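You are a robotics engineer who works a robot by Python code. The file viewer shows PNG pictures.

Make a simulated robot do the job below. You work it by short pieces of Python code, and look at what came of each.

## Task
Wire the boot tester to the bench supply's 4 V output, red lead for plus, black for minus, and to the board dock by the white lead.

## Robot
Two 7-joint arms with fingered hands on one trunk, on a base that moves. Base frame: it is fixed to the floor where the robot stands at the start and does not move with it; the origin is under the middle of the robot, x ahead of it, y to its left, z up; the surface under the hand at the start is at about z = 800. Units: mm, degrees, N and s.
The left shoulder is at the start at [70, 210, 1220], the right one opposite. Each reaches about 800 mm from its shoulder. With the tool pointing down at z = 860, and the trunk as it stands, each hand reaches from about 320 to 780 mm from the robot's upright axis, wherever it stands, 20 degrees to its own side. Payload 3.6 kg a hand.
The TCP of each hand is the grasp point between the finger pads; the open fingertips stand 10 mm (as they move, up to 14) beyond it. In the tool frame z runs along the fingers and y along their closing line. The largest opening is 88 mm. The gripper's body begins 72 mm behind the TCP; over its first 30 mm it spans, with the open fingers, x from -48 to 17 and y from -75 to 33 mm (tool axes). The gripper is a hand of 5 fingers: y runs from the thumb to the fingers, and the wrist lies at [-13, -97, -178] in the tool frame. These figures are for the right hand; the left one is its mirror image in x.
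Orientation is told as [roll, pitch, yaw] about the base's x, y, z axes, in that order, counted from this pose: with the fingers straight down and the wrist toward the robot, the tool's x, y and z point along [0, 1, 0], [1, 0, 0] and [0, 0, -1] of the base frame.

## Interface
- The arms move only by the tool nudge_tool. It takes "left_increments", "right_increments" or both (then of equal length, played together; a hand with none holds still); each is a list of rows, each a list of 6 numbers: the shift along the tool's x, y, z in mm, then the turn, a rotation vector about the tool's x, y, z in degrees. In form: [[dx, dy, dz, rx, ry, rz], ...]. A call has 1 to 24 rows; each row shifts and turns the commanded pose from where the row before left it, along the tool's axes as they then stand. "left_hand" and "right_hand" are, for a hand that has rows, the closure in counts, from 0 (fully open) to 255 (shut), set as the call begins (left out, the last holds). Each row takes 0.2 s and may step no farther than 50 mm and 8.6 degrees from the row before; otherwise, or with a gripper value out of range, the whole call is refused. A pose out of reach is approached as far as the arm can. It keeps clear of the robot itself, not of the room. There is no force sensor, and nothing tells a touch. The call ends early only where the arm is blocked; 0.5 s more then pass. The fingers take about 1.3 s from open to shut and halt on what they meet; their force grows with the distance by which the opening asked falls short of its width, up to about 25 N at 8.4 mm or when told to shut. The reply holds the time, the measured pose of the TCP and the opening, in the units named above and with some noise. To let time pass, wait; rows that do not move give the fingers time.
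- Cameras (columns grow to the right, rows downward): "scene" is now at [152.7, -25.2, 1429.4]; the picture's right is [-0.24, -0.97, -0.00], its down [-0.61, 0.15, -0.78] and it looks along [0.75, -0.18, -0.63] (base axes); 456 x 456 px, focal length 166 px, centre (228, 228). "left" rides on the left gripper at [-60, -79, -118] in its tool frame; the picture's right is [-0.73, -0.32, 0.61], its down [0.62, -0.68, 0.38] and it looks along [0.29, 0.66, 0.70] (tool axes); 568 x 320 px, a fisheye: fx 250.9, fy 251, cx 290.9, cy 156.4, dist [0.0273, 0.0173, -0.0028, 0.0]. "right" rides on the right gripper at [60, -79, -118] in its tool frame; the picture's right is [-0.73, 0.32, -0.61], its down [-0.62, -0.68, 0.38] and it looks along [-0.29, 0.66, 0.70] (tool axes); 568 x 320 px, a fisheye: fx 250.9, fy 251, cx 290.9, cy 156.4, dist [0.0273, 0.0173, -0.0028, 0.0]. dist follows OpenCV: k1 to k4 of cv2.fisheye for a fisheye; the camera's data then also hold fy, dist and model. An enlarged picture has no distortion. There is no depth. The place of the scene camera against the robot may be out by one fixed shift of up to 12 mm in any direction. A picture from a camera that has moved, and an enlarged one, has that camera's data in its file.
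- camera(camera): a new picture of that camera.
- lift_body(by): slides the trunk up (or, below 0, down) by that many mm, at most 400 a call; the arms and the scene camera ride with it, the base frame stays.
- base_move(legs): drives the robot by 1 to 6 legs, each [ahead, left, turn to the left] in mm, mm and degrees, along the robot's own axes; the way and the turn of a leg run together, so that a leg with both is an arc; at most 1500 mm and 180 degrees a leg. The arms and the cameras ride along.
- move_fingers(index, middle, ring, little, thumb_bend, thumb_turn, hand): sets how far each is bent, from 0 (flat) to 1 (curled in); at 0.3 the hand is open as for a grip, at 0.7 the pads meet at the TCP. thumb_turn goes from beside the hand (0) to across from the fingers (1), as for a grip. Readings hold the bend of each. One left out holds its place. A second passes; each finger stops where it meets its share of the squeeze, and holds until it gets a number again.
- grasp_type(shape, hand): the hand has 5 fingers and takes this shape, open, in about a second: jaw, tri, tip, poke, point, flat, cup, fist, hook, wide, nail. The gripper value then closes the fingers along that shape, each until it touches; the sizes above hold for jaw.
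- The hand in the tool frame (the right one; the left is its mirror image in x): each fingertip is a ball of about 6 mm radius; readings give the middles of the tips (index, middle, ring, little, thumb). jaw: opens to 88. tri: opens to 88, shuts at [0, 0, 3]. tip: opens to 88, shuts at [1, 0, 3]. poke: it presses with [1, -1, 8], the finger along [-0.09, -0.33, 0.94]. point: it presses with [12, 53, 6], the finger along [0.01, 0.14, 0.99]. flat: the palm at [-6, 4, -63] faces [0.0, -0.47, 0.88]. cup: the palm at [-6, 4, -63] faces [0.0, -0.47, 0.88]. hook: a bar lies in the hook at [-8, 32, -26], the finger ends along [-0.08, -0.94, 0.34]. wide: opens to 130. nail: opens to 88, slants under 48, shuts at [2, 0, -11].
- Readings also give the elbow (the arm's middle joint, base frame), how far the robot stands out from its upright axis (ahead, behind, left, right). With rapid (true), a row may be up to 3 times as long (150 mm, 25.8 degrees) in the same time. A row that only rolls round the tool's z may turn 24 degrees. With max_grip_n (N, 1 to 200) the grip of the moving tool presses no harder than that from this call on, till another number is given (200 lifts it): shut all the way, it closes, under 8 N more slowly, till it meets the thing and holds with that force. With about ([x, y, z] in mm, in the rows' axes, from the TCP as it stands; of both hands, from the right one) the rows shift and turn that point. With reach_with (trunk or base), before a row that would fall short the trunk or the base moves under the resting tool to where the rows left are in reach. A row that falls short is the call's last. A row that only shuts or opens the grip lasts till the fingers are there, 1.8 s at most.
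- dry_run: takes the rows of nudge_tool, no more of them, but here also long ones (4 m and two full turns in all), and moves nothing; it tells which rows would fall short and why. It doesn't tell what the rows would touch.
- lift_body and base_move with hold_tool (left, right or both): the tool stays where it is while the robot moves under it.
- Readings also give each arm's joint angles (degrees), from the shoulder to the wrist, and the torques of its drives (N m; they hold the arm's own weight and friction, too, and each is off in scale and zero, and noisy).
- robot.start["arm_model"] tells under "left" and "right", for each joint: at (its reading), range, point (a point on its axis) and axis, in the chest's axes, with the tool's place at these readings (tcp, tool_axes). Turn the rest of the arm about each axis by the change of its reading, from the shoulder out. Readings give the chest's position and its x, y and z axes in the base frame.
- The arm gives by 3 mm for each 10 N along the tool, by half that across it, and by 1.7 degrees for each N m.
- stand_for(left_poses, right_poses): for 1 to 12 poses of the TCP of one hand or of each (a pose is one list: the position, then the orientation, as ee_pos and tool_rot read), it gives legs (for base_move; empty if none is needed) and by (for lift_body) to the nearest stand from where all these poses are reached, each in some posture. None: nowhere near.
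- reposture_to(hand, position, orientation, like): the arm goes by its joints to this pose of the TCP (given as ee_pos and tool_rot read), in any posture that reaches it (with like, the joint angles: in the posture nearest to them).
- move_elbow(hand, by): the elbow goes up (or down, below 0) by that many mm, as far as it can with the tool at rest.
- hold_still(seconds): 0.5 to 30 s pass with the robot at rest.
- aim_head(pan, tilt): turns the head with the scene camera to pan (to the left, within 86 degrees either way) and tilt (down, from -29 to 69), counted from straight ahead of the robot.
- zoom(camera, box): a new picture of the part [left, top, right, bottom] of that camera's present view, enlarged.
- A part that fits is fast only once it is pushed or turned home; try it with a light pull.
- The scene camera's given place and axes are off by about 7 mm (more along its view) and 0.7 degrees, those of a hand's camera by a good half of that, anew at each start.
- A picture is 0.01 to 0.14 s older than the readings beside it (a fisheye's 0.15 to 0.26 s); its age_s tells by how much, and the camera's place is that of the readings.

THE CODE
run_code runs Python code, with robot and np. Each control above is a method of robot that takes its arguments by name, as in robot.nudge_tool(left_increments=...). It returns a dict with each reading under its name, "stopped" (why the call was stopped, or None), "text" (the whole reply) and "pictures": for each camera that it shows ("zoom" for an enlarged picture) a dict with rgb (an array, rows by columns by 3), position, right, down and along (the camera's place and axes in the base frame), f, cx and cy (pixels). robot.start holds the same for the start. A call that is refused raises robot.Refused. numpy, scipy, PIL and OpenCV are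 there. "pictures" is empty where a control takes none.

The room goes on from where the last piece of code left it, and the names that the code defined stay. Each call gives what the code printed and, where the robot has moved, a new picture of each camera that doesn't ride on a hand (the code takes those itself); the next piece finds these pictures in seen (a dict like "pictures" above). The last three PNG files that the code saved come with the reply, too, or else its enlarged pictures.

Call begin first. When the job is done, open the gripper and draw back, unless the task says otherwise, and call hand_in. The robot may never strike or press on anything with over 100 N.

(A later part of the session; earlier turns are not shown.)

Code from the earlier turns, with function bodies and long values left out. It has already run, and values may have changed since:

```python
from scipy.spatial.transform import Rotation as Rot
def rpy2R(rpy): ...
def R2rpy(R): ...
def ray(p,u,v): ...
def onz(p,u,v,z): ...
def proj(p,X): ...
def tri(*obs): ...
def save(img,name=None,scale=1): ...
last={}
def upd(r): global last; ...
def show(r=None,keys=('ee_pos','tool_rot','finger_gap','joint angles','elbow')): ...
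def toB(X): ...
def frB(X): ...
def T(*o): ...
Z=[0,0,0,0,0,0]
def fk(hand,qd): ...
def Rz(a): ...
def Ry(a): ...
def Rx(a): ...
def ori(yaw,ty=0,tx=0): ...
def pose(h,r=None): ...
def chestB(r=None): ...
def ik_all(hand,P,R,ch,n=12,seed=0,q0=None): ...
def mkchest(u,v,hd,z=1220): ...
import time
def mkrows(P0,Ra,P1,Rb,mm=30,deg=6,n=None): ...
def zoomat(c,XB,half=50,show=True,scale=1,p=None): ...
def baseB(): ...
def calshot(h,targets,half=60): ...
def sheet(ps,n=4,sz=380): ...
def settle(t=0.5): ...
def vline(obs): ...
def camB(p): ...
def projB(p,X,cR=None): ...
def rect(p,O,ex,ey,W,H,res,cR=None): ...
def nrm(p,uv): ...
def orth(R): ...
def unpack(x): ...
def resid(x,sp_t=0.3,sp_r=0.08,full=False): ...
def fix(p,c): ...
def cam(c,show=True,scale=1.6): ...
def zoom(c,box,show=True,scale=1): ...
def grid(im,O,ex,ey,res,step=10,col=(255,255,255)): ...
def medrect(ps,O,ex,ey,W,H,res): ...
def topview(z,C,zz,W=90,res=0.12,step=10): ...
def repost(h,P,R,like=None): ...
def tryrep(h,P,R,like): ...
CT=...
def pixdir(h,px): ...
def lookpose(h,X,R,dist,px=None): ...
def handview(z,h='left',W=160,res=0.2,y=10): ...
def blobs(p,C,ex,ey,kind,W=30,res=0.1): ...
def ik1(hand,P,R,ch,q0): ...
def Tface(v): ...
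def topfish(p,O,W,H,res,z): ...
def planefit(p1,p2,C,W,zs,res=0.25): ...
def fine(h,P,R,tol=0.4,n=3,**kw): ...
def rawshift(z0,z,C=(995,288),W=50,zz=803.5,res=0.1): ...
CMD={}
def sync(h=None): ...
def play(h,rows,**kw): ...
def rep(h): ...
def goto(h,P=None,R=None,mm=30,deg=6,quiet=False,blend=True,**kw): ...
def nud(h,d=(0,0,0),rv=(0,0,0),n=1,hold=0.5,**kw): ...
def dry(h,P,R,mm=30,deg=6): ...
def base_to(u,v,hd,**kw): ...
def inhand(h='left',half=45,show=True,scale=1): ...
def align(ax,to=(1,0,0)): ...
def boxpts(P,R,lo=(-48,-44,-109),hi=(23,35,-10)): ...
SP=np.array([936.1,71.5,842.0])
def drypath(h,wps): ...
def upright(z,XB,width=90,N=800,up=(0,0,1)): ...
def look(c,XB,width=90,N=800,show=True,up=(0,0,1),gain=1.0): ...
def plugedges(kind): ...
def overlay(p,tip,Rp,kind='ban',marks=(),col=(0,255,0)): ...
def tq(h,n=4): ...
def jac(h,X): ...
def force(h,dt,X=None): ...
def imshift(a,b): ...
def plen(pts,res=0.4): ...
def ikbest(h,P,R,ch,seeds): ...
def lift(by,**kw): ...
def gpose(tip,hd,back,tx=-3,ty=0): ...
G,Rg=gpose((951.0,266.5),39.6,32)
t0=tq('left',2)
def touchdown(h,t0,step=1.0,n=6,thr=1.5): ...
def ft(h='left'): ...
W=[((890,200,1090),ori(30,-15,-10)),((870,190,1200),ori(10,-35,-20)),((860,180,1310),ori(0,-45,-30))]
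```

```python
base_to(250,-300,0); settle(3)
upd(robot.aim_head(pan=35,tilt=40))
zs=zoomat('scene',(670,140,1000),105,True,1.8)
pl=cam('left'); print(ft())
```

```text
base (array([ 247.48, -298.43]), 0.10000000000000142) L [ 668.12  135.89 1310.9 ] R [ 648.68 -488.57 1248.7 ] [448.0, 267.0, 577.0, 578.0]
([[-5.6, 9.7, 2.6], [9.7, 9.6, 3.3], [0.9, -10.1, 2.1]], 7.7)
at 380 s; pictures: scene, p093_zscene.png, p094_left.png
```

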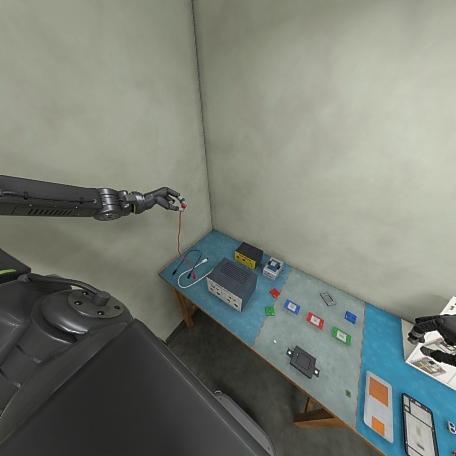

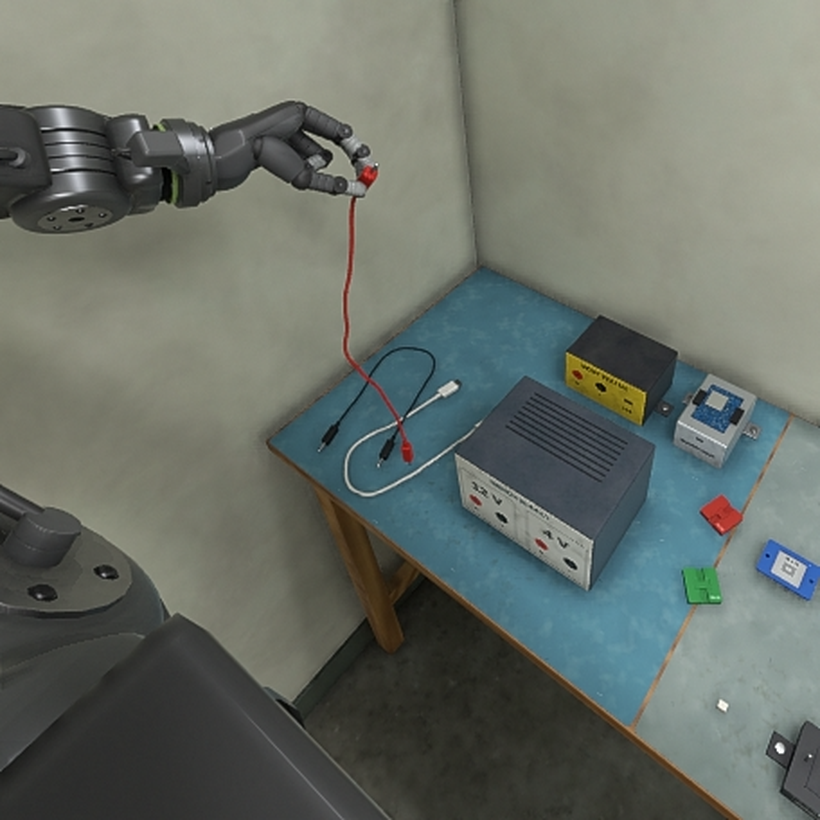

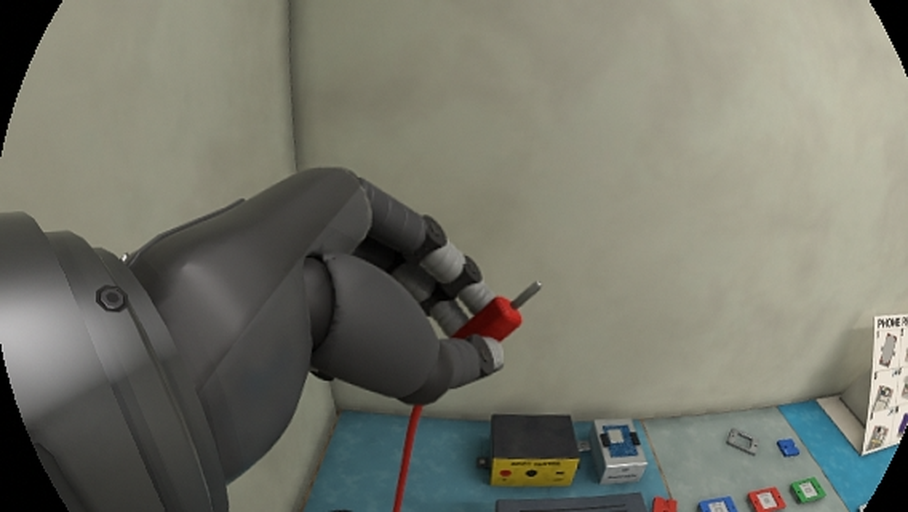

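```python
upd(robot.grasp_type(shape='fist',hand='right'))
RO=ori(75,0,-25); P,c,d=lookpose('right',(660,100,870),RO,520,(215,130)); print(P,c,dry('right',P,RO))
goto('right',P,RO); settle()
pr=cam('right')
ur=look('right',(670,150,900),300)
```

```text
[ 632.94 -241.17 1042.65] [ 543.55 -342.97 1116.2 ] every row is in reach
right cmd [ 632.94 -241.17 1042.65] read-cmd [-0.98 -0.52 -0.65] rot [ 0.05  0.18 -0.12] q [ 51.  38. -91. 112.  42. -18.  11.] elb [ 520. -678. 1231.] gap 0.0
at 385 s; pictures: scene, p095_right.png, p096_uright.png
```

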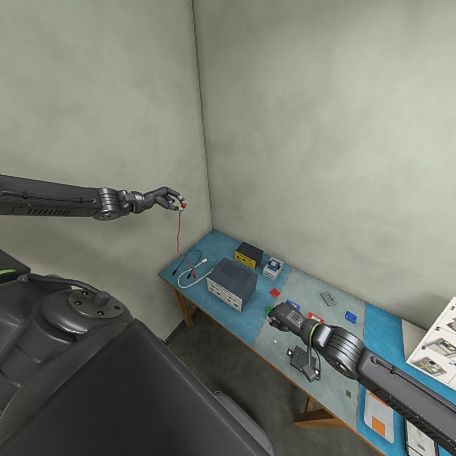

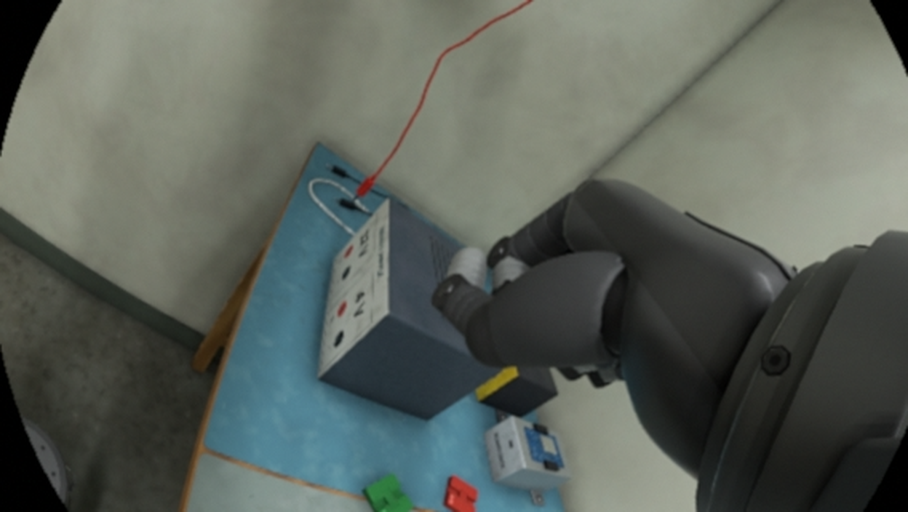

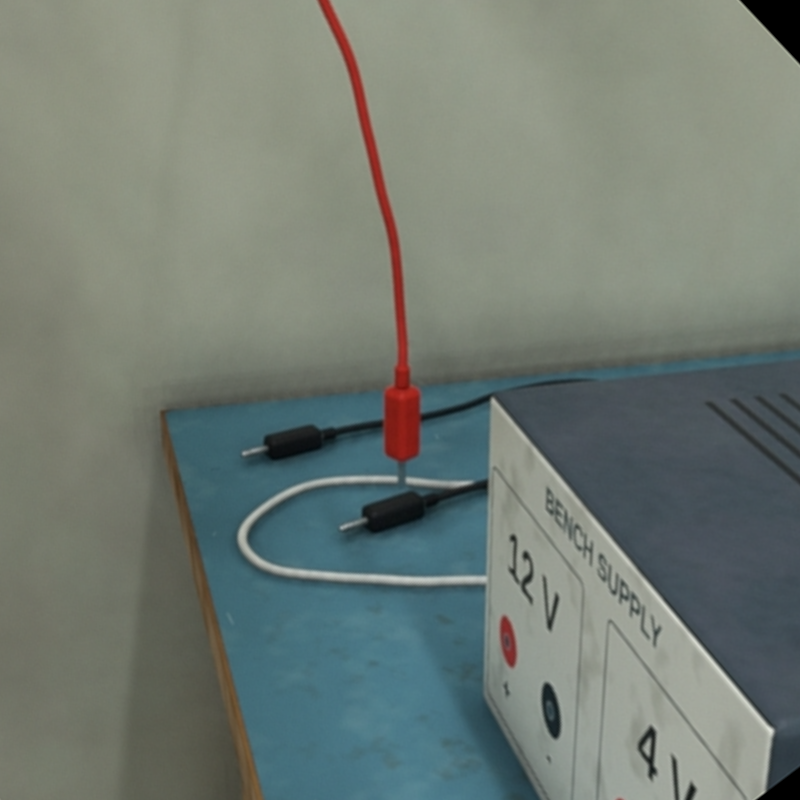

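```python
tip,e=T((zs,409/1.8,465/1.8),(ur,402,484)); print(tip,e)
off=tip-CMD['left'][0]; print(off)
P1=np.array([640,150,850])-off; P2=np.array([640,15,815])-off
print(P1,P2,drypath('left',[(P1,None),(P2,None)]))
goto('left',P1,mm=8); goto('left',P2,mm=8); settle(2)
ur=look('right',(650,40,860),250)
```

```text
[676.   172.69 852.98] [0.9, 0.9]
[   7.88   36.8  -457.92]
[ 632.12  113.2  1307.92] [ 632.12  -21.8  1272.92] ('left hand would fall short: row 5, 6 (row 5: joint 4 at its end (1 is at the shoulder); short by 8.0 mm and 0.0 degrees; the last pose is in reach with the trunk moved by -200.0 mm; with reach_with the robot looks for a place from which the rows are in reach)', 6)
left cmd [ 632.12  113.2  1307.92] read-cmd [ 0.65 -1.84 -0.82] rot [-0.04  0.09 -0.  ] q [ 40. 129. -70. 128.  60.  23.  83.] elb [ 212.  166. 1536.] gap 8.6
NOTE ['left hand out of reach, approached as far as the arm can: row 13 (row 13: joint 4 at its end (1 is at the shoulder); short by 6.0 mm and 0.0 degrees)']
resync; was [ 632.12  -21.8  1272.92] now [ 632.86   19.47 1283.6 ]
left cmd [ 632.86   19.47 1283.6 ] read-cmd [0. 0. 0.] rot [0. 0. 0.] q [  99.  123. -107.  144.   59.  -15.   68.] elb [ 176.  182. 1366.] gap 7.9
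at 393 s; pictures: scene, p097_uright.png
```

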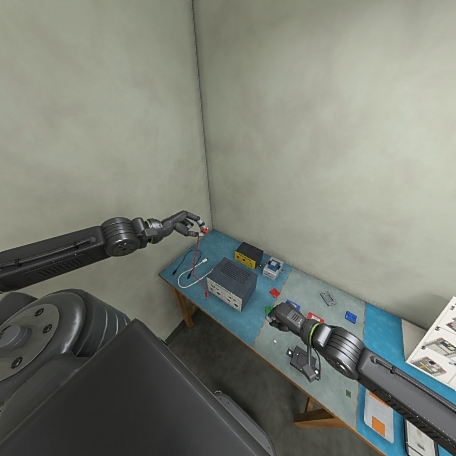

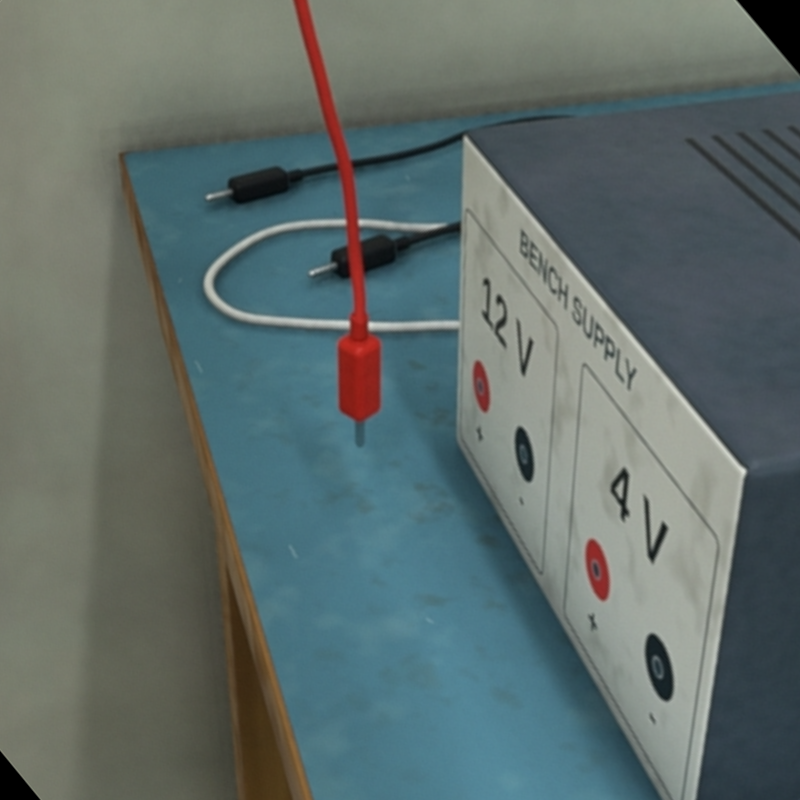

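```python
settle(); show(); print(ft(),baseB(),chestB()[0]); sync()
base_to(250,-345,0); settle(2)
rep('left')
ur=look('right',(650,20,860),250)
```

```text
left {'ee_pos': [599.7, -203.3, 1283.6], 'tool_rot': [-49.2, -20.7, 2.0], 'finger_gap': 7.8, 'joint angles': [98.6, 123.0, -106.9, 144.0, 59.1, -14.9, 68.4], 'elbow': [228.2, 108.7, 1366.4]}
right {'ee_pos': [507.6, -447.6, 1042.1], 'tool_rot': [0.2, -25.0, 54.3], 'finger_gap': 0.0, 'joint angles': [51.4, 37.9, -90.8, 112.4, 42.2, -18.0, 11.0], 'elbow': [249.9, -817.3, 1230.7]}
base [127.3, -366.2, -20.4] chest [128.0, -366.4, 1394.6] out [432.0, 267.0, 551.0, 435.0] t 394.1
([[-6.5, 9.4, 1.3], [9.7, 9.6, 3.3], [1.1, -10.3, 1.3]], 7.8) (array([ 247.48, -298.43]), 0.10000000000000142) [ 248.21 -298.37 1394.6 ]
base (array([ 252.71, -344.95]), -0.10000000000000142) L [ 633.79  -27.27 1284.8 ] R [ 634.68 -289.78 1042.  ] [432.0, 267.0, 551.0, 435.0]
left cmd [ 633.79  -27.27 1284.8 ] read-cmd [-0.01  0.32 -0.1 ] rot [0. 0. 0.] q [  99.  123. -107.  144.   59.  -15.   68.] elb [ 179.  139. 1366.] gap 9.2
at 398 s; pictures: scene, p098_uright.png
```

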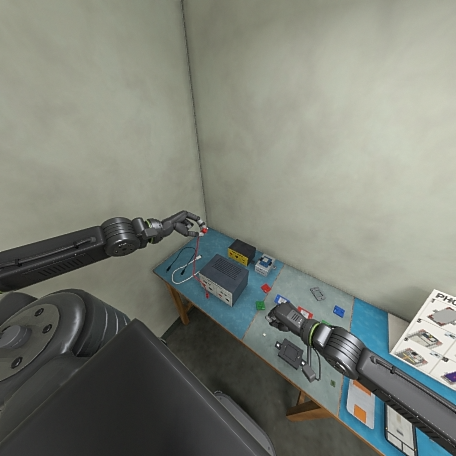

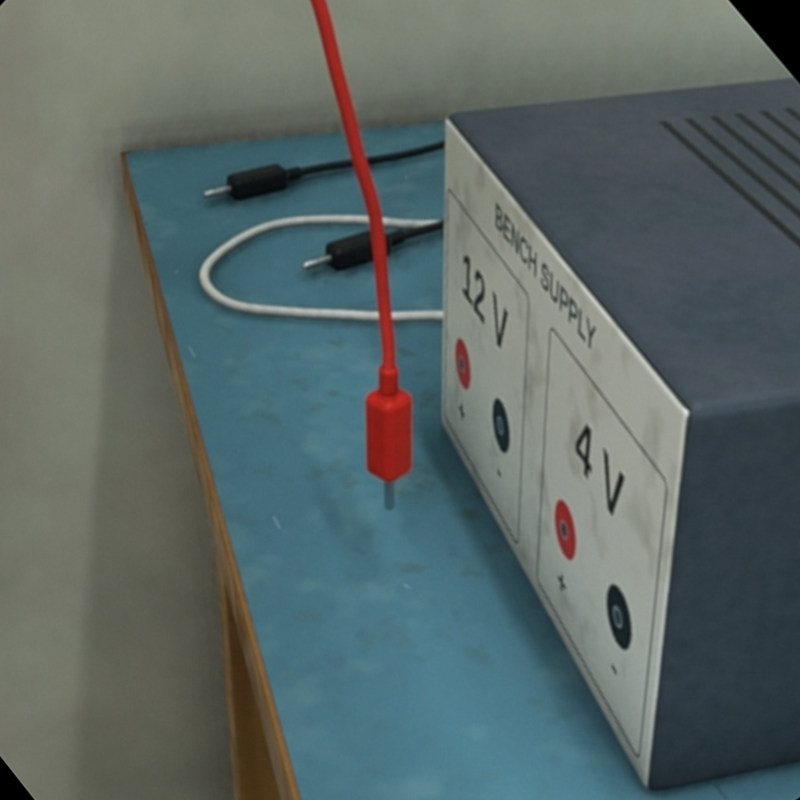

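```python
def go(h,P,R=None,**kw):
    R=CMD[h][1] if R is None else R
    t=dry(h,P,R)
    if 'every' not in t: print('SKIP',P,t); return False
    goto(h,P,R,**kw); return True
goto('right',(640,-400,1150),mm=30,quiet=True)
go('left',(622,-5,1284),mm=6); settle(1)
lift(-24)
go('left',(622,40,1232),mm=6,quiet=True)
lift(-25)
go('left',(624,115,1150),ori(15,-35,-20),mm=8); settle()
upd(robot.aim_head(pan=38,tilt=45))
zs=zoomat('scene',(690,100,930),75,True,1.8)
```

```text
left cmd [ 622.   -5. 1284.] read-cmd [ 1.16 -0.41 -1.  ] rot [0.05 0.13 0.04] q [ 78. 125. -93. 142.  74.  -2.  58.] elb [ 169.  131. 1422.] gap 8.7
chest [ 251.84 -345.48 1372.8 ] L [ 622.79   -5.86 1258.4 ] R [ 639.51 -397.51 1125.6 ]
chest [ 251.49 -345.4  1347.9 ] L [ 622.09   39.14 1207.5 ] R [ 641.34 -398.11 1102.1 ]
left cmd [ 624.  115. 1150.] read-cmd [0.46 0.61 0.3 ] rot [-0.13  0.24 -0.09] q [ 59. 120. -92. 123.  68.   7.  58.] elb [ 206.  142. 1412.] gap 8.1
at 412 s; pictures: scene, p099_zscene.png
```

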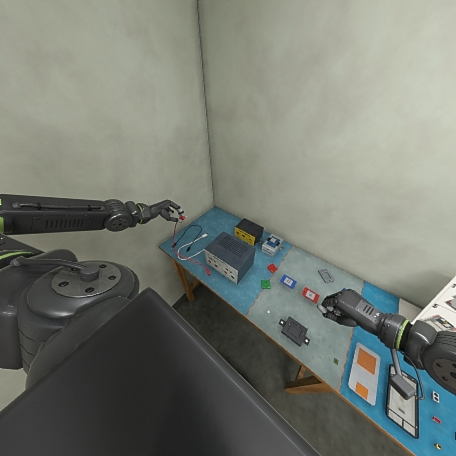

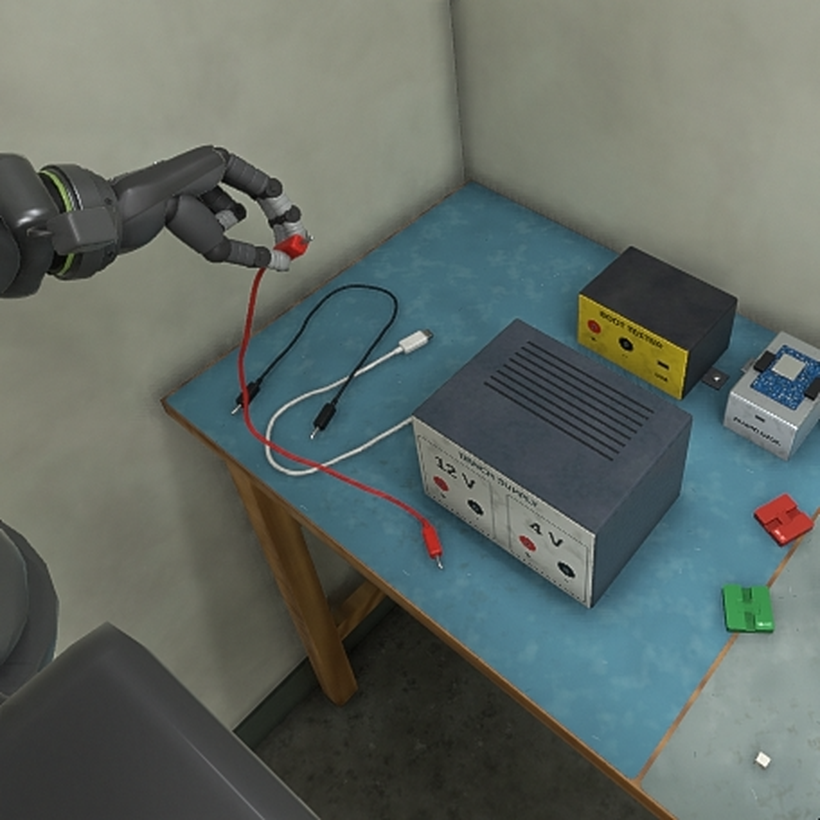

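```python
go('left',(690,160,1085),ori(40,-25,-10),mm=10)
base_to(312,-415,0,hold_tool='left')
lift(-60,hold_tool='left')
rep('left')
RA=ori(89.2,-5,0)
print(drypath('left',[((800,155,990),ori(70,-12,-5)),((885,150,930),RA),((895,71,846),RA),((920,71,846),RA)]))
go('left',(800,155,990),ori(70,-12,-5),mm=10)
go('left',(885,150,930),RA,mm=10); settle()
print(ft())
zs=zoomat('scene',(760,90,880),65,True,1.8)
pl=cam('left')
```

```text
left cmd [ 690.  160. 1085.] read-cmd [-1.46  2.1   0.3 ] rot [ 0.13 -0.08  0.24] q [ 112.  108. -130.  114.   34.  -35.   88.] elb [ 259.  161. 1303.] gap 8.1
base (array([ 308.99, -417.53]), -0.10000000000000142) L [ 691.4   161.57 1085.9 ] R [ 700.41 -467.3  1101.6 ] [439.0, 267.0, 643.0, 529.0]
chest [ 311.43 -414.91 1290.3 ] L [ 690.89  161.8  1085.5 ] R [ 699.54 -467.84 1042.  ]
left cmd [ 690.89  161.8  1085.5 ] read-cmd [0. 0. 0.] rot [0. 0. 0.] q [  93.  118. -104.  111.   65.  -30.   57.] elb [ 259.   77. 1278.] gap 8.3
('every row is in reach', 11)
left cmd [800. 155. 990.] read-cmd [-0.33 -1.74  0.6 ] rot [0.12 0.01 0.06] q [  93.   82. -118.   94.   39.  -58.  112.] elb [ 450.   94. 1282.] gap 8.2
left cmd [885. 150. 930.] read-cmd [-1.24  0.21  0.1 ] rot [ 0.   0.1 -0.3] q [  81.   49. -117.   49.   66.  -60.  109.] elb [ 593.   12. 1241.] gap 7.7
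([[-6.5, 10.3, 3.0], [7.4, 9.2, 2.8], [-0.9, -10.0, 2.4]], 7.8)
at 427 s; pictures: scene, p100_zscene.png, p101_left.png
```

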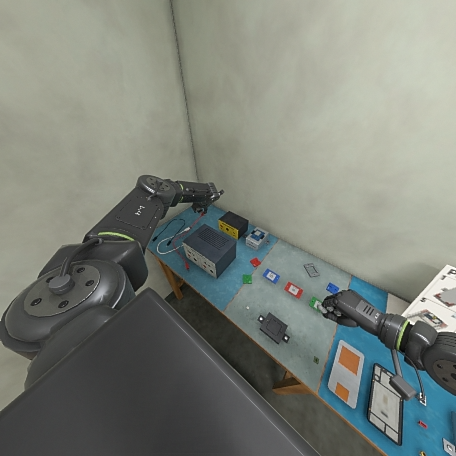

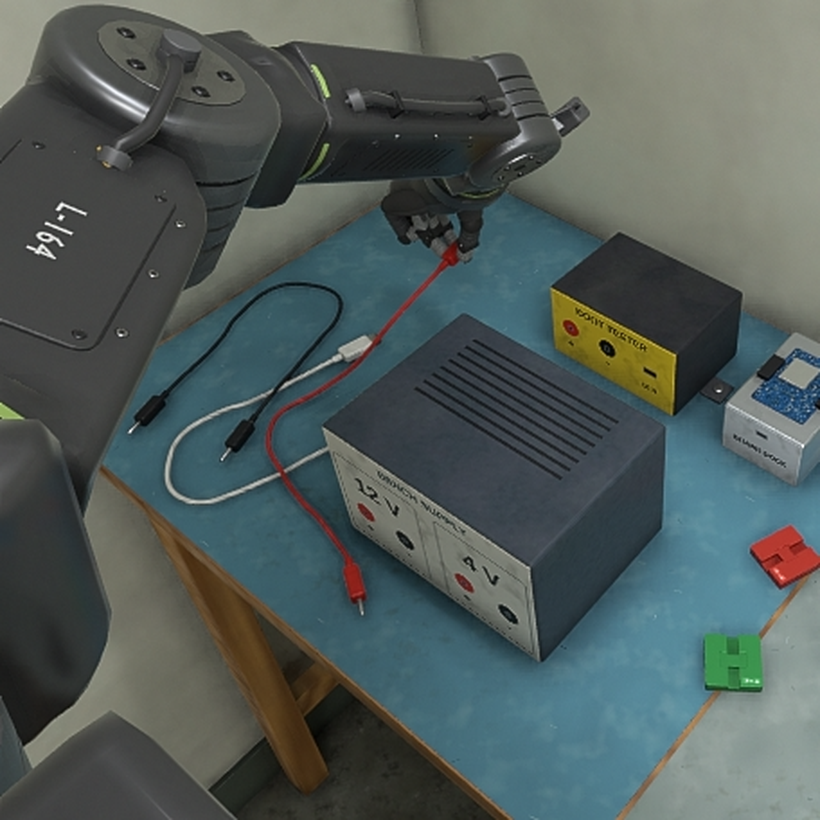

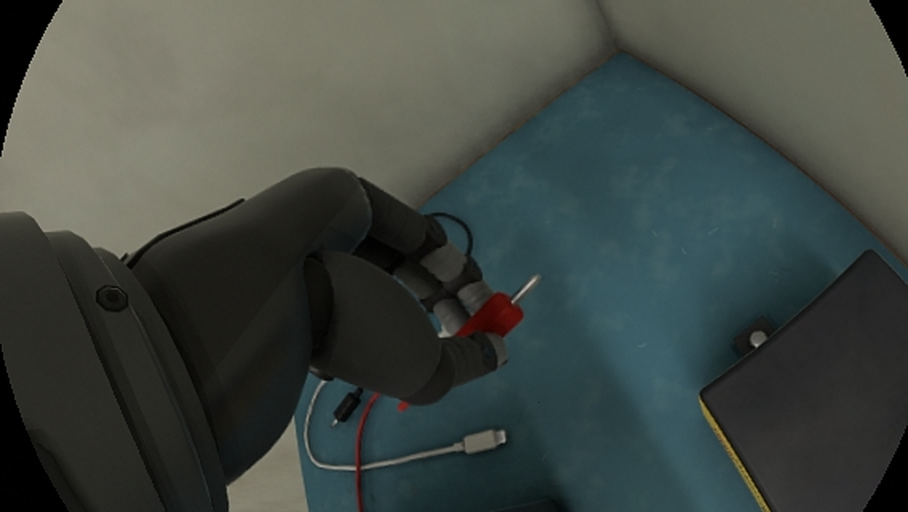

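```python
def campose(h,c,X,px,up=(0,0,1),roll=0):
    # tool pose with the camera at c and the point X seen at pixel px
    d=np.array(X,float)-c; d/=np.linalg.norm(d); dt=pixdir(h,px)
    a=np.array([0,0,-1.]); a-=dt*(a@dt); a/=np.linalg.norm(a)
    b=np.array(up,float); b-=d*(b@d); b/=np.linalg.norm(b)
    R=np.stack([d,b,np.cross(d,b)],1)@np.stack([dt,a,np.cross(dt,a)],1).T
    R=Rot.from_rotvec(d*np.radians(roll)).as_matrix()@R
    return np.array(c,float)-R@CT[h][0],R
def findobs(h,cs,X,pxs,rolls=(-40,-20,0,20,40),zmin=890,n=5):
    out=[];ch=chestB();q0=np.array(last[h+'_joint angles'])
    for c in cs:
        for px in pxs:
            for ro in rolls:
                P,R=campose(h,np.array(c,float),X,px,roll=ro)
                lo,hi=boxpts(P,R); w=P+R@np.array([-13 if h=='right' else 13,-97,-178])
                if lo[2]<zmin or hi[0]>1060 or w[2]<zmin+30: continue
                sh=ch[0]+ch[1]@np.array([68,210 if h=='left' else -210,0])
                if np.linalg.norm(w-sh)>595: continue
                q_,e,m,el=ik1(h,P,R,ch,q0)
                if e<1: out.append((m,c,px,ro,P,R,q_,lo,hi))
    out.sort(key=lambda o:-o[0])
    for o in out[:n]: print('m',round(o[0]),o[1],o[2],o[3],'P',o[4].round(),'q',o[6].round(),o[7].round(),o[8].round())
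    return out
o=findobs('right',[(885,-340,960),(885,-420,980)],(925,71,850),[(120,120),(150,60),(200,130),(80,170)])
```

```text
at 427 s; pictures: none, as the robot has not moved
```

```python
t0_=time.time()
o=findobs('right',[(880,-420,1000),(870,-480,1010)],(925,71,850),[(150,60),(200,130),(90,120)],rolls=range(-150,181,30),n=10)
print(time.time()-t0_, last['right_joint angles'])
```

```text
m 49 (870, -480, 1010) (200, 130) -150 P [ 830. -331. 1009.] q [ 55.  28. -82.  83. -41.  32. -52.] [ 735. -451.  942.] [ 865. -317. 1068.]
m 47 (870, -480, 1010) (200, 130) -120 P [ 858. -328. 1030.] q [ 57.  26. -78.  81. -42.  34. -19.] [ 750. -445.  988.] [ 892. -306. 1093.]
m 46 (870, -480, 1010) (150, 60) -90 P [ 940. -356. 1069.] q [ 57.  23. -72.  69. -12.  32.   5.] [ 830. -465. 1035.] [ 973. -331. 1147.]
m 44 (870, -480, 1010) (200, 130) -90 P [ 892. -330. 1036.] q [ 61.  23. -79.  72. -35.  37.   7.] [ 793. -443. 1013.] [ 923. -304. 1110.]
m 42 (870, -480, 1010) (150, 60) -60 P [ 977. -371. 1030.] q [ 59.  19. -72.  58. -20.  29.  39.] [ 882. -478.  995.] [1014. -342. 1138.]
m 41 (870, -480, 1010) (150, 60) -120 P [ 886. -346. 1085.] q [ 52.  25. -68.  76. -18.  40. -21.] [ 782. -459. 1047.] [ 914. -327. 1131.]
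m 40 (880, -420, 1000) (200, 130) -150 P [ 839. -271.  997.] q [ 55.  17. -83.  73. -43.  31. -51.] [ 744. -391.  931.] [ 874. -258. 1057.]
m 39 (880, -420, 1000) (150, 60) -120 P [ 895. -285. 1073.] q [ 60.  16. -82.  66.  -1.  38. -32.] [ 792. -398. 1036.] [ 923. -267. 1120.]
m 38 (880, -420, 1000) (200, 130) -120 P [ 866. -268. 1018.] q [ 59.  15. -82.  70. -40.  32. -20.] [ 760. -385.  978.] [ 901. -246. 1081.]
m 38 (870, -480, 1010) (150, 60) -30 P [ 989. -388.  977.] q [ 66.  15. -90.  45.  -7.  28.  64.] [ 915. -495.  954.] [1036. -356. 1092.]
14.153297424316406 [85.3, 60.1, -111.6, 128.1, 89.4, -10.0, -19.1]
at 427 s; pictures: none, as the robot has not moved
```

```python
PO,RO=campose('right',np.array([900,-340,940.]),(925,71,850),(200,130),roll=-110)
print(PO,boxpts(PO,RO),ik1('right',PO,RO,chestB(),np.array([59,15,-82,70,-40,32,-20.])))
P1=PO+[-60,-120,90]
print(drypath('right',[(P1,RO),(PO,RO)]))
```

```text
[ 892.67 -189.8   973.93] (array([ 789.45, -306.75,  939.53]), array([ 926.62, -170.07, 1033.15])) (array([ 58.93, -13.86, -83.91,  20.11, -18.36,  51.65, -37.17]), np.float64(0.06139555623386136), 9.13754091678257, array([ 630.01, -523.42, 1141.9 ]))
('every row is in reach', 19)
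at 427 s; pictures: scene
```

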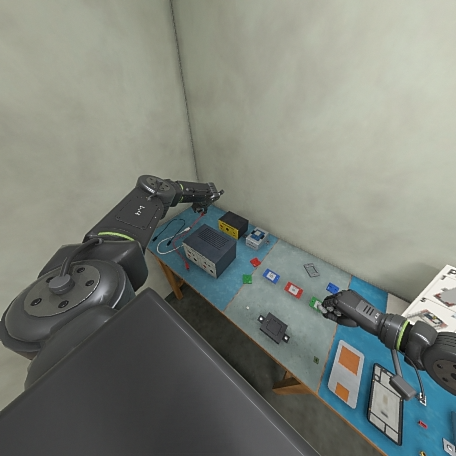

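```python
PO,RO=campose('right',np.array([898,-360,945.]),(925,71,850),(200,130),roll=-110)
go('right',PO+[-60,-120,90],RO,mm=30,deg=7)
go('right',PO,RO,mm=20); settle()
pr=cam('right')
P,R=pose('left')
ur=look('right',P+R@[-8,0,3.],90)
ul=look('left',P+R@[-14,0,3.],60,up=tuple(-R[:,2]))
```

```text
right cmd [ 830.95 -329.74 1068.72] read-cmd [-0.41  0.66  0.68] rot [ 0.15 -0.1   0.13] q [  88.   26. -121.   90.   37.   31.  -63.] elb [ 664. -738. 1266.] gap 0.0
right cmd [ 890.95 -209.74  978.72] read-cmd [-0.58 -1.52 -1.52] rot [-0.02  0.15 -0.07] q [  69.   -8. -120.   34.   28.   47.  -50.] elb [ 654. -561. 1170.] gap 0.0
at 435 s; pictures: scene, p102_right.png, p103_uright.png, p104_uleft.png
```

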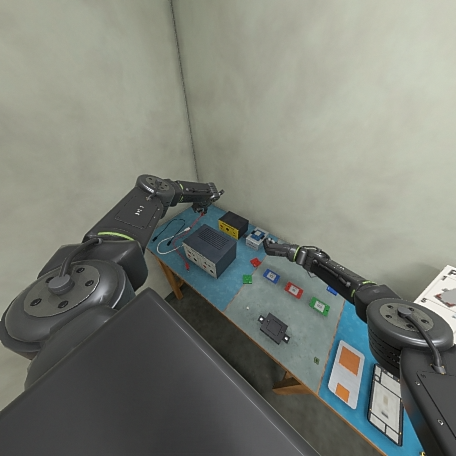

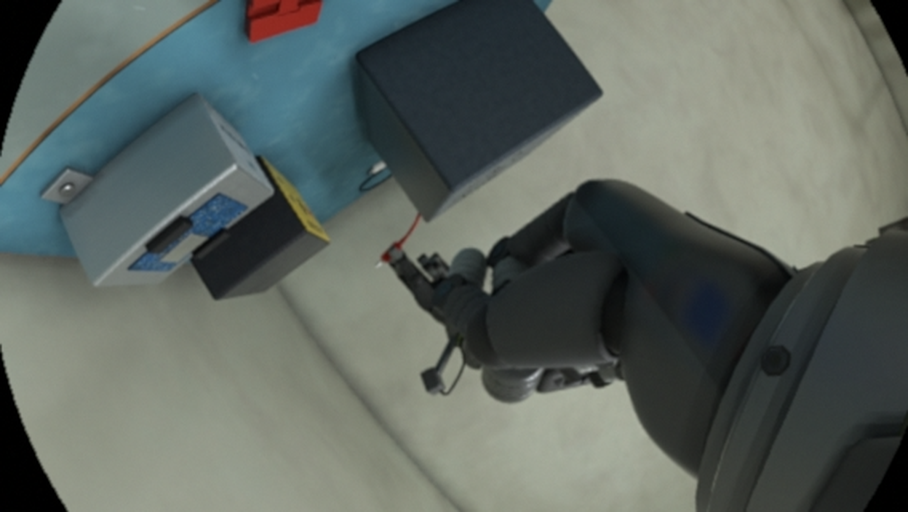

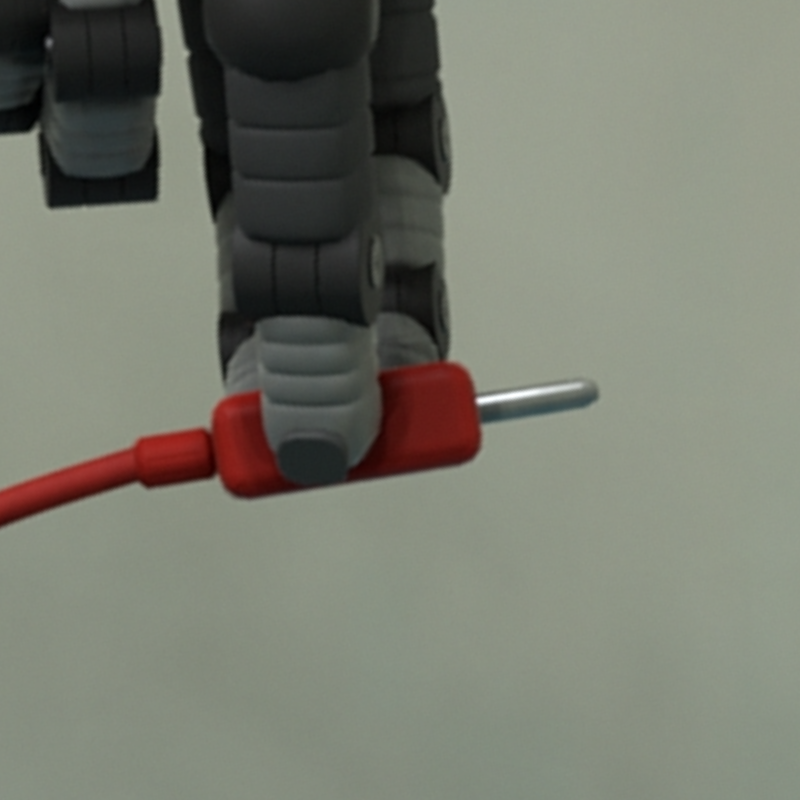

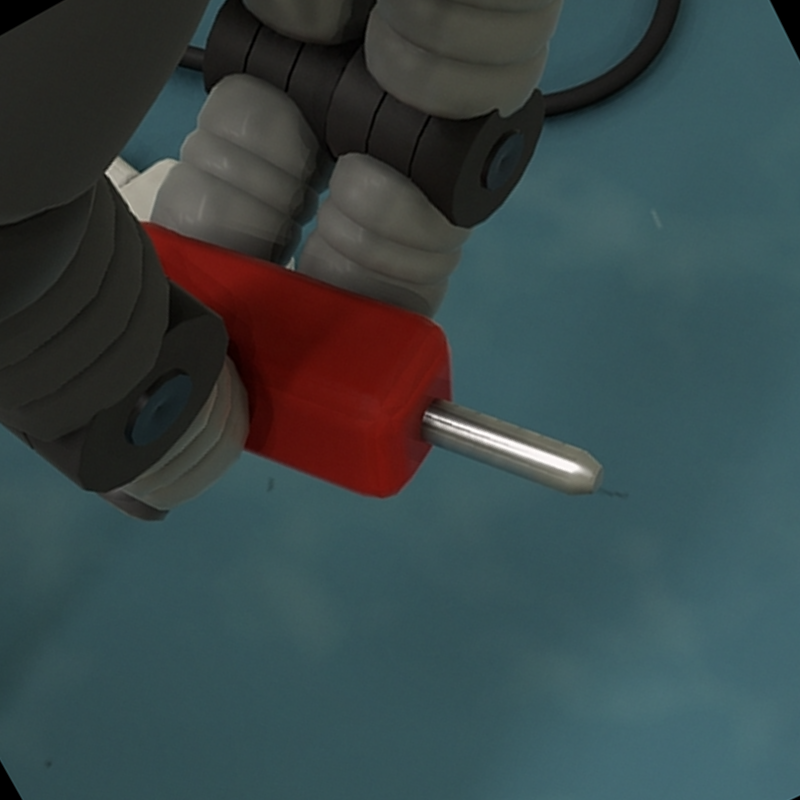

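```python
def axisfit(*vs):
    X,e=T(*[(p,*a) for p,a,b in vs]); N=[]
    for p,a,b in vs:
        n=np.cross(toB(ray(p,*a)[1]),toB(ray(p,*b)[1])); N.append(n/np.linalg.norm(n))
    d=np.linalg.svd(np.array(N))[2][-1]
    p,a,b=vs[0]
    if (projB(p,X-d*5)[0]-projB(p,X)[0])@(np.array(b,float)-a)<0: d=-d
    print('tip',X,e,'heading',round(np.degrees(np.arctan2(d[1],d[0])),1),'pitch up',round(np.degrees(np.arcsin(d[2])),1))
    return X,d
tip,d=axisfit((ur,(600,391),(137,463)),(ul,(597,477),(432,420)))
P,R=CMD['left']; tipT=R.T@(tip-P); axT=R.T@d; print(tipT,axT,pose('left')[0]-P)
TNn=np.array([np.cos(np.radians(-0.77)),np.sin(np.radians(-0.77)),0])
RI=align(d,TNn)@R; print(RI)
PI=SP-RI@tipT; print(PI)
def handpts(h,P,R):
    s_=1 if h=='left' else -1
    pts={'ringPIP':(33,10,-24),'litPIP':(44,8,-34),'litMCP':(47,15,-72),'idxDIP':(-15,25,-7),'idxPIP':(-16,35,-27),'idxMCP':(-19,20,-68),'thbase':(-21,-45,-65),'cam':(-60,-79,-118)}
    return {k_:(P+R@(np.array(v_,float)*[s_,1,1])).round() for k_,v_ in pts.items()}
print(handpts('left',PI+[-4,0,0],RI)); print(handpts('left',PI+[14,0,0],RI))
print(drypath('left',[(PI+[-10,50,50],RI),(PI+[-6,0,0],RI),(PI+[16,0,0],RI)]))
```

```text
tip [914.51 151.39 928.76] [0.4, 0.4] heading 3.1 pitch up 8.8
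[-29.76   1.78   3.87] [-1.    0.07 -0.07] [-0.37  0.27 -0.04]
[[-0.99  0.08 -0.07]
 [ 0.08  1.    0.  ]
 [ 0.07 -0.01 -1.  ]]
[906.62  72.18 847.84]
{'ringPIP': array([872.,  85., 874.]), 'litPIP': array([862.,  84., 885.]), 'litMCP': array([862.,  91., 923.]), 'idxDIP': array([920.,  96., 854.]), 'idxPIP': array([923., 106., 874.]), 'idxMCP': array([928.,  91., 914.]), 'thbase': array([924.,  26., 912.]), 'cam': array([964., -12., 962.])}
{'ringPIP': array([890.,  85., 874.]), 'litPIP': array([880.,  84., 885.]), 'litMCP': array([880.,  91., 923.]), 'idxDIP': array([938.,  96., 854.]), 'idxPIP': array([941., 106., 874.]), 'idxMCP': array([946.,  91., 914.]), 'thbase': array([942.,  26., 912.]), 'cam': array([982., -12., 962.])}
('left hand would fall short: row 5 (row 5: the arm is stretched; short by 23.0 mm and 0.0 degrees; the last pose is in reach with the trunk moved by -50.0 mm; with reach_with the robot looks for a place from which the rows are in reach)', 5)
at 435 s; pictures: scene
```

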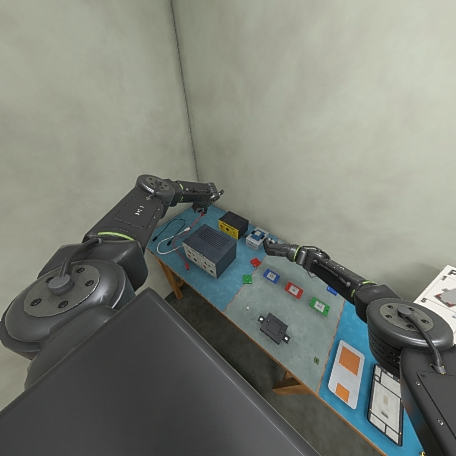

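```python
lift(-80,hold_tool='both')
print(drypath('left',[(PI+[-10,50,50],RI),(PI+[-6,0,0],RI),(PI+[16,0,0],RI)]))
go('left',PI+[-12,45,45],RI,mm=10,deg=3)
go('left',PI+[-8,0,10],RI,mm=6)
go('left',PI+[-6,0,0],RI,mm=4,blend=False); settle(); print(ft())
P,R=CMD['left']
ur=look('right',SP-[20,0,-3],80,show=False); save(overlay(ur,None,None,marks=[SP,P+R@tipT]),'r')
P,R=pose('left')
ul=look('left',SP-[12,0,0],60,up=(0,1,0),show=False); save(overlay(ul,None,None,marks=[SP,P+R@tipT]),'l')
```

```text
chest [ 313.32 -413.13 1209.6 ] L [884.85 150.73 929.8 ] R [ 890.97 -210.29  977.5 ]
('every row is in reach', 5)
left cmd [894.62 117.18 892.84] read-cmd [-0.3   0.79  1.26] rot [-0.17  0.21 -0.07] q [  86.   46. -117.   49.   69.  -72.   99.] elb [ 611.   -7. 1182.] gap 8.0
left cmd [898.62  72.18 857.84] read-cmd [ 0.14 -1.77  0.56] rot [-0.07  0.2  -0.07] q [  83.   42. -116.   52.   67.  -73.  106.] elb [ 623.  -20. 1165.] gap 8.1
left cmd [900.62  72.18 847.84] read-cmd [-1.06 -1.9  -2.14] rot [ 0.11 -0.11  0.43] q [  81.   40. -116.   49.   67.  -71.  106.] elb [ 627.  -26. 1159.] gap 8.1
([[-6.6, 9.8, 3.0], [7.4, 9.2, 2.8], [-0.2, -9.3, 1.6]], 8.1)
at 443 s; pictures: scene, p105_r.png, p106_l.png
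```

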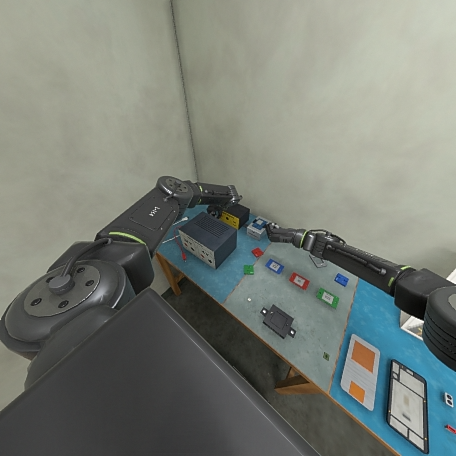

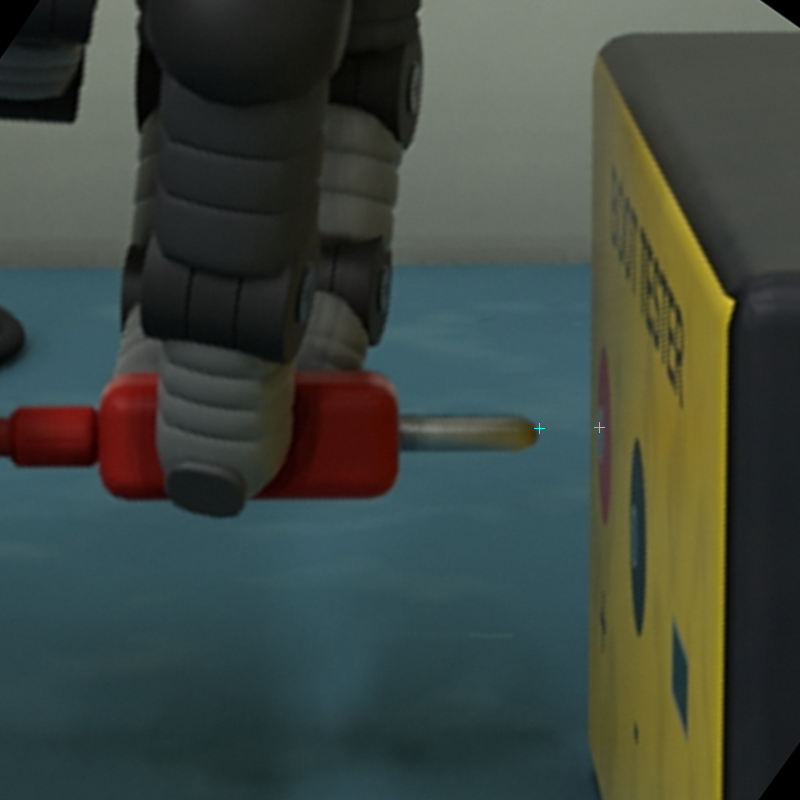

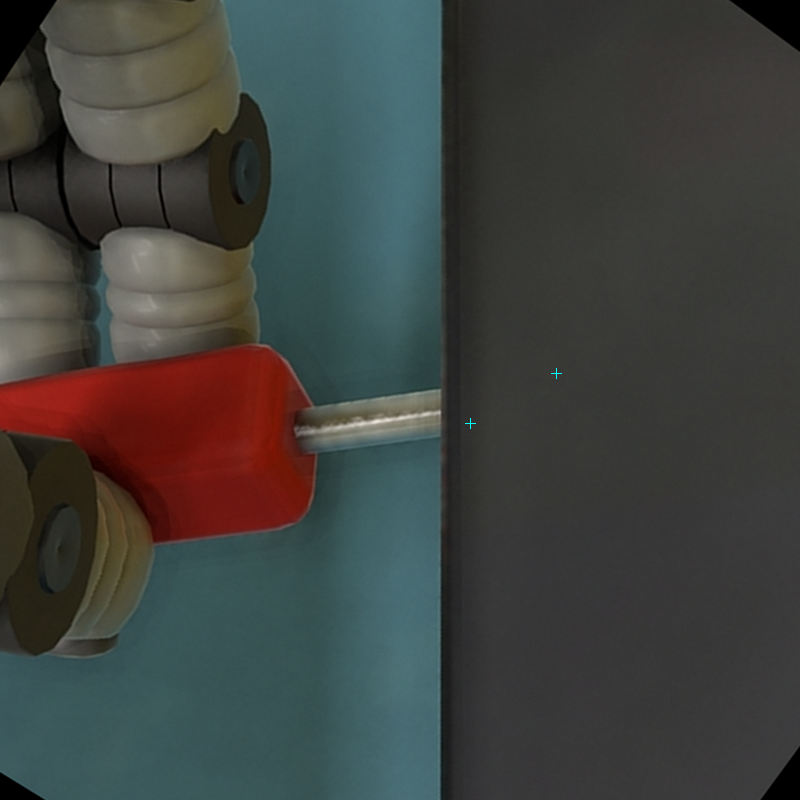

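```python
ur1=ur
PO2,RO2=campose('right',np.array([893,-290,1090.]),(925,71,850),(200,130),roll=-90)
print(PO2,boxpts(PO2,RO2),dry('right',PO2,RO2))
P,R=CMD['left']; print('left wrist',P+R@[13,-97,-178],'elbow',toB(last['left_elbow']))
ulw=look('left',(936,80,860),110,up=(0,1,0),show=False,gain=1.3)
save(overlay(ulw,None,None,marks=[SP,(936.4,92.3,879.8),(936.4,60,879.8),(960,92,879.8)]),'l')
```

```text
[ 913.26 -138.62 1069.03] (array([ 815.23, -245.11, 1045.46]), array([ 946.49, -100.26, 1170.24])) every row is in reach
left wrist [ 891.54  -23.41 1026.84] elbow [ 627.35  -26.05 1158.8 ]
at 443 s; pictures: scene, p107_l.png
```

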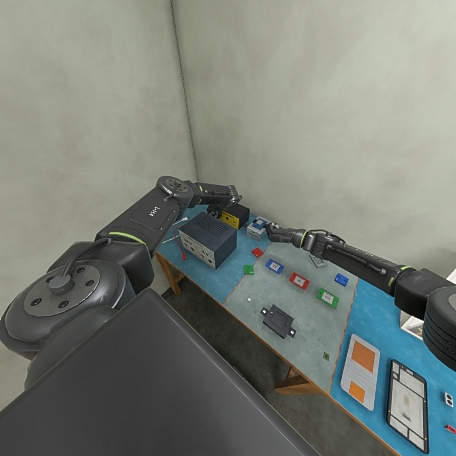

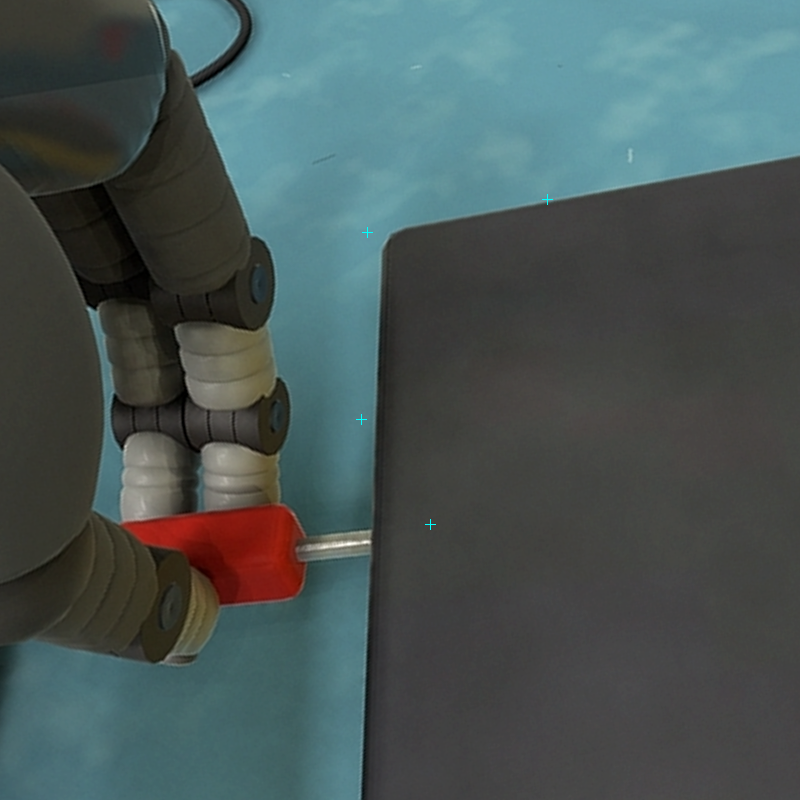

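```python
nud('left',(2,2.6,-0.6),n=2)
ur1=look('right',SP-[12,0,0],50,show=False)
PO2,RO2=campose('right',np.array([880,-370,1130.]),(925,71,850),(200,130),roll=-90)
print(PO2,boxpts(PO2,RO2))
go('right',PO2,RO2,mm=20); settle()
ur2=look('right',SP-[12,0,0],50,show=False)
ul=look('left',SP-[12,0,0],60,up=(0,1,0),show=False)
save(overlay(ur1,None,None,marks=[SP]),'r1');save(overlay(ur2,None,None,marks=[SP]),'r2');save(overlay(ul,None,None,marks=[SP]),'l')
```

```text
[ 902.31 -218.49 1112.33] (array([ 803.45, -325.31, 1088.75]), array([ 935.3 , -180.57, 1211.93]))
right cmd [ 902.31 -218.49 1112.33] read-cmd [-1.04 -3.65  1.67] rot [-0.37 -0.    0.09] q [ 114.   -3. -130.   64.   22.   34.   10.] elb [ 667. -585. 1315.] gap 0.0
at 446 s; pictures: scene, p108_r1.png, p109_r2.png, p110_l.png
```

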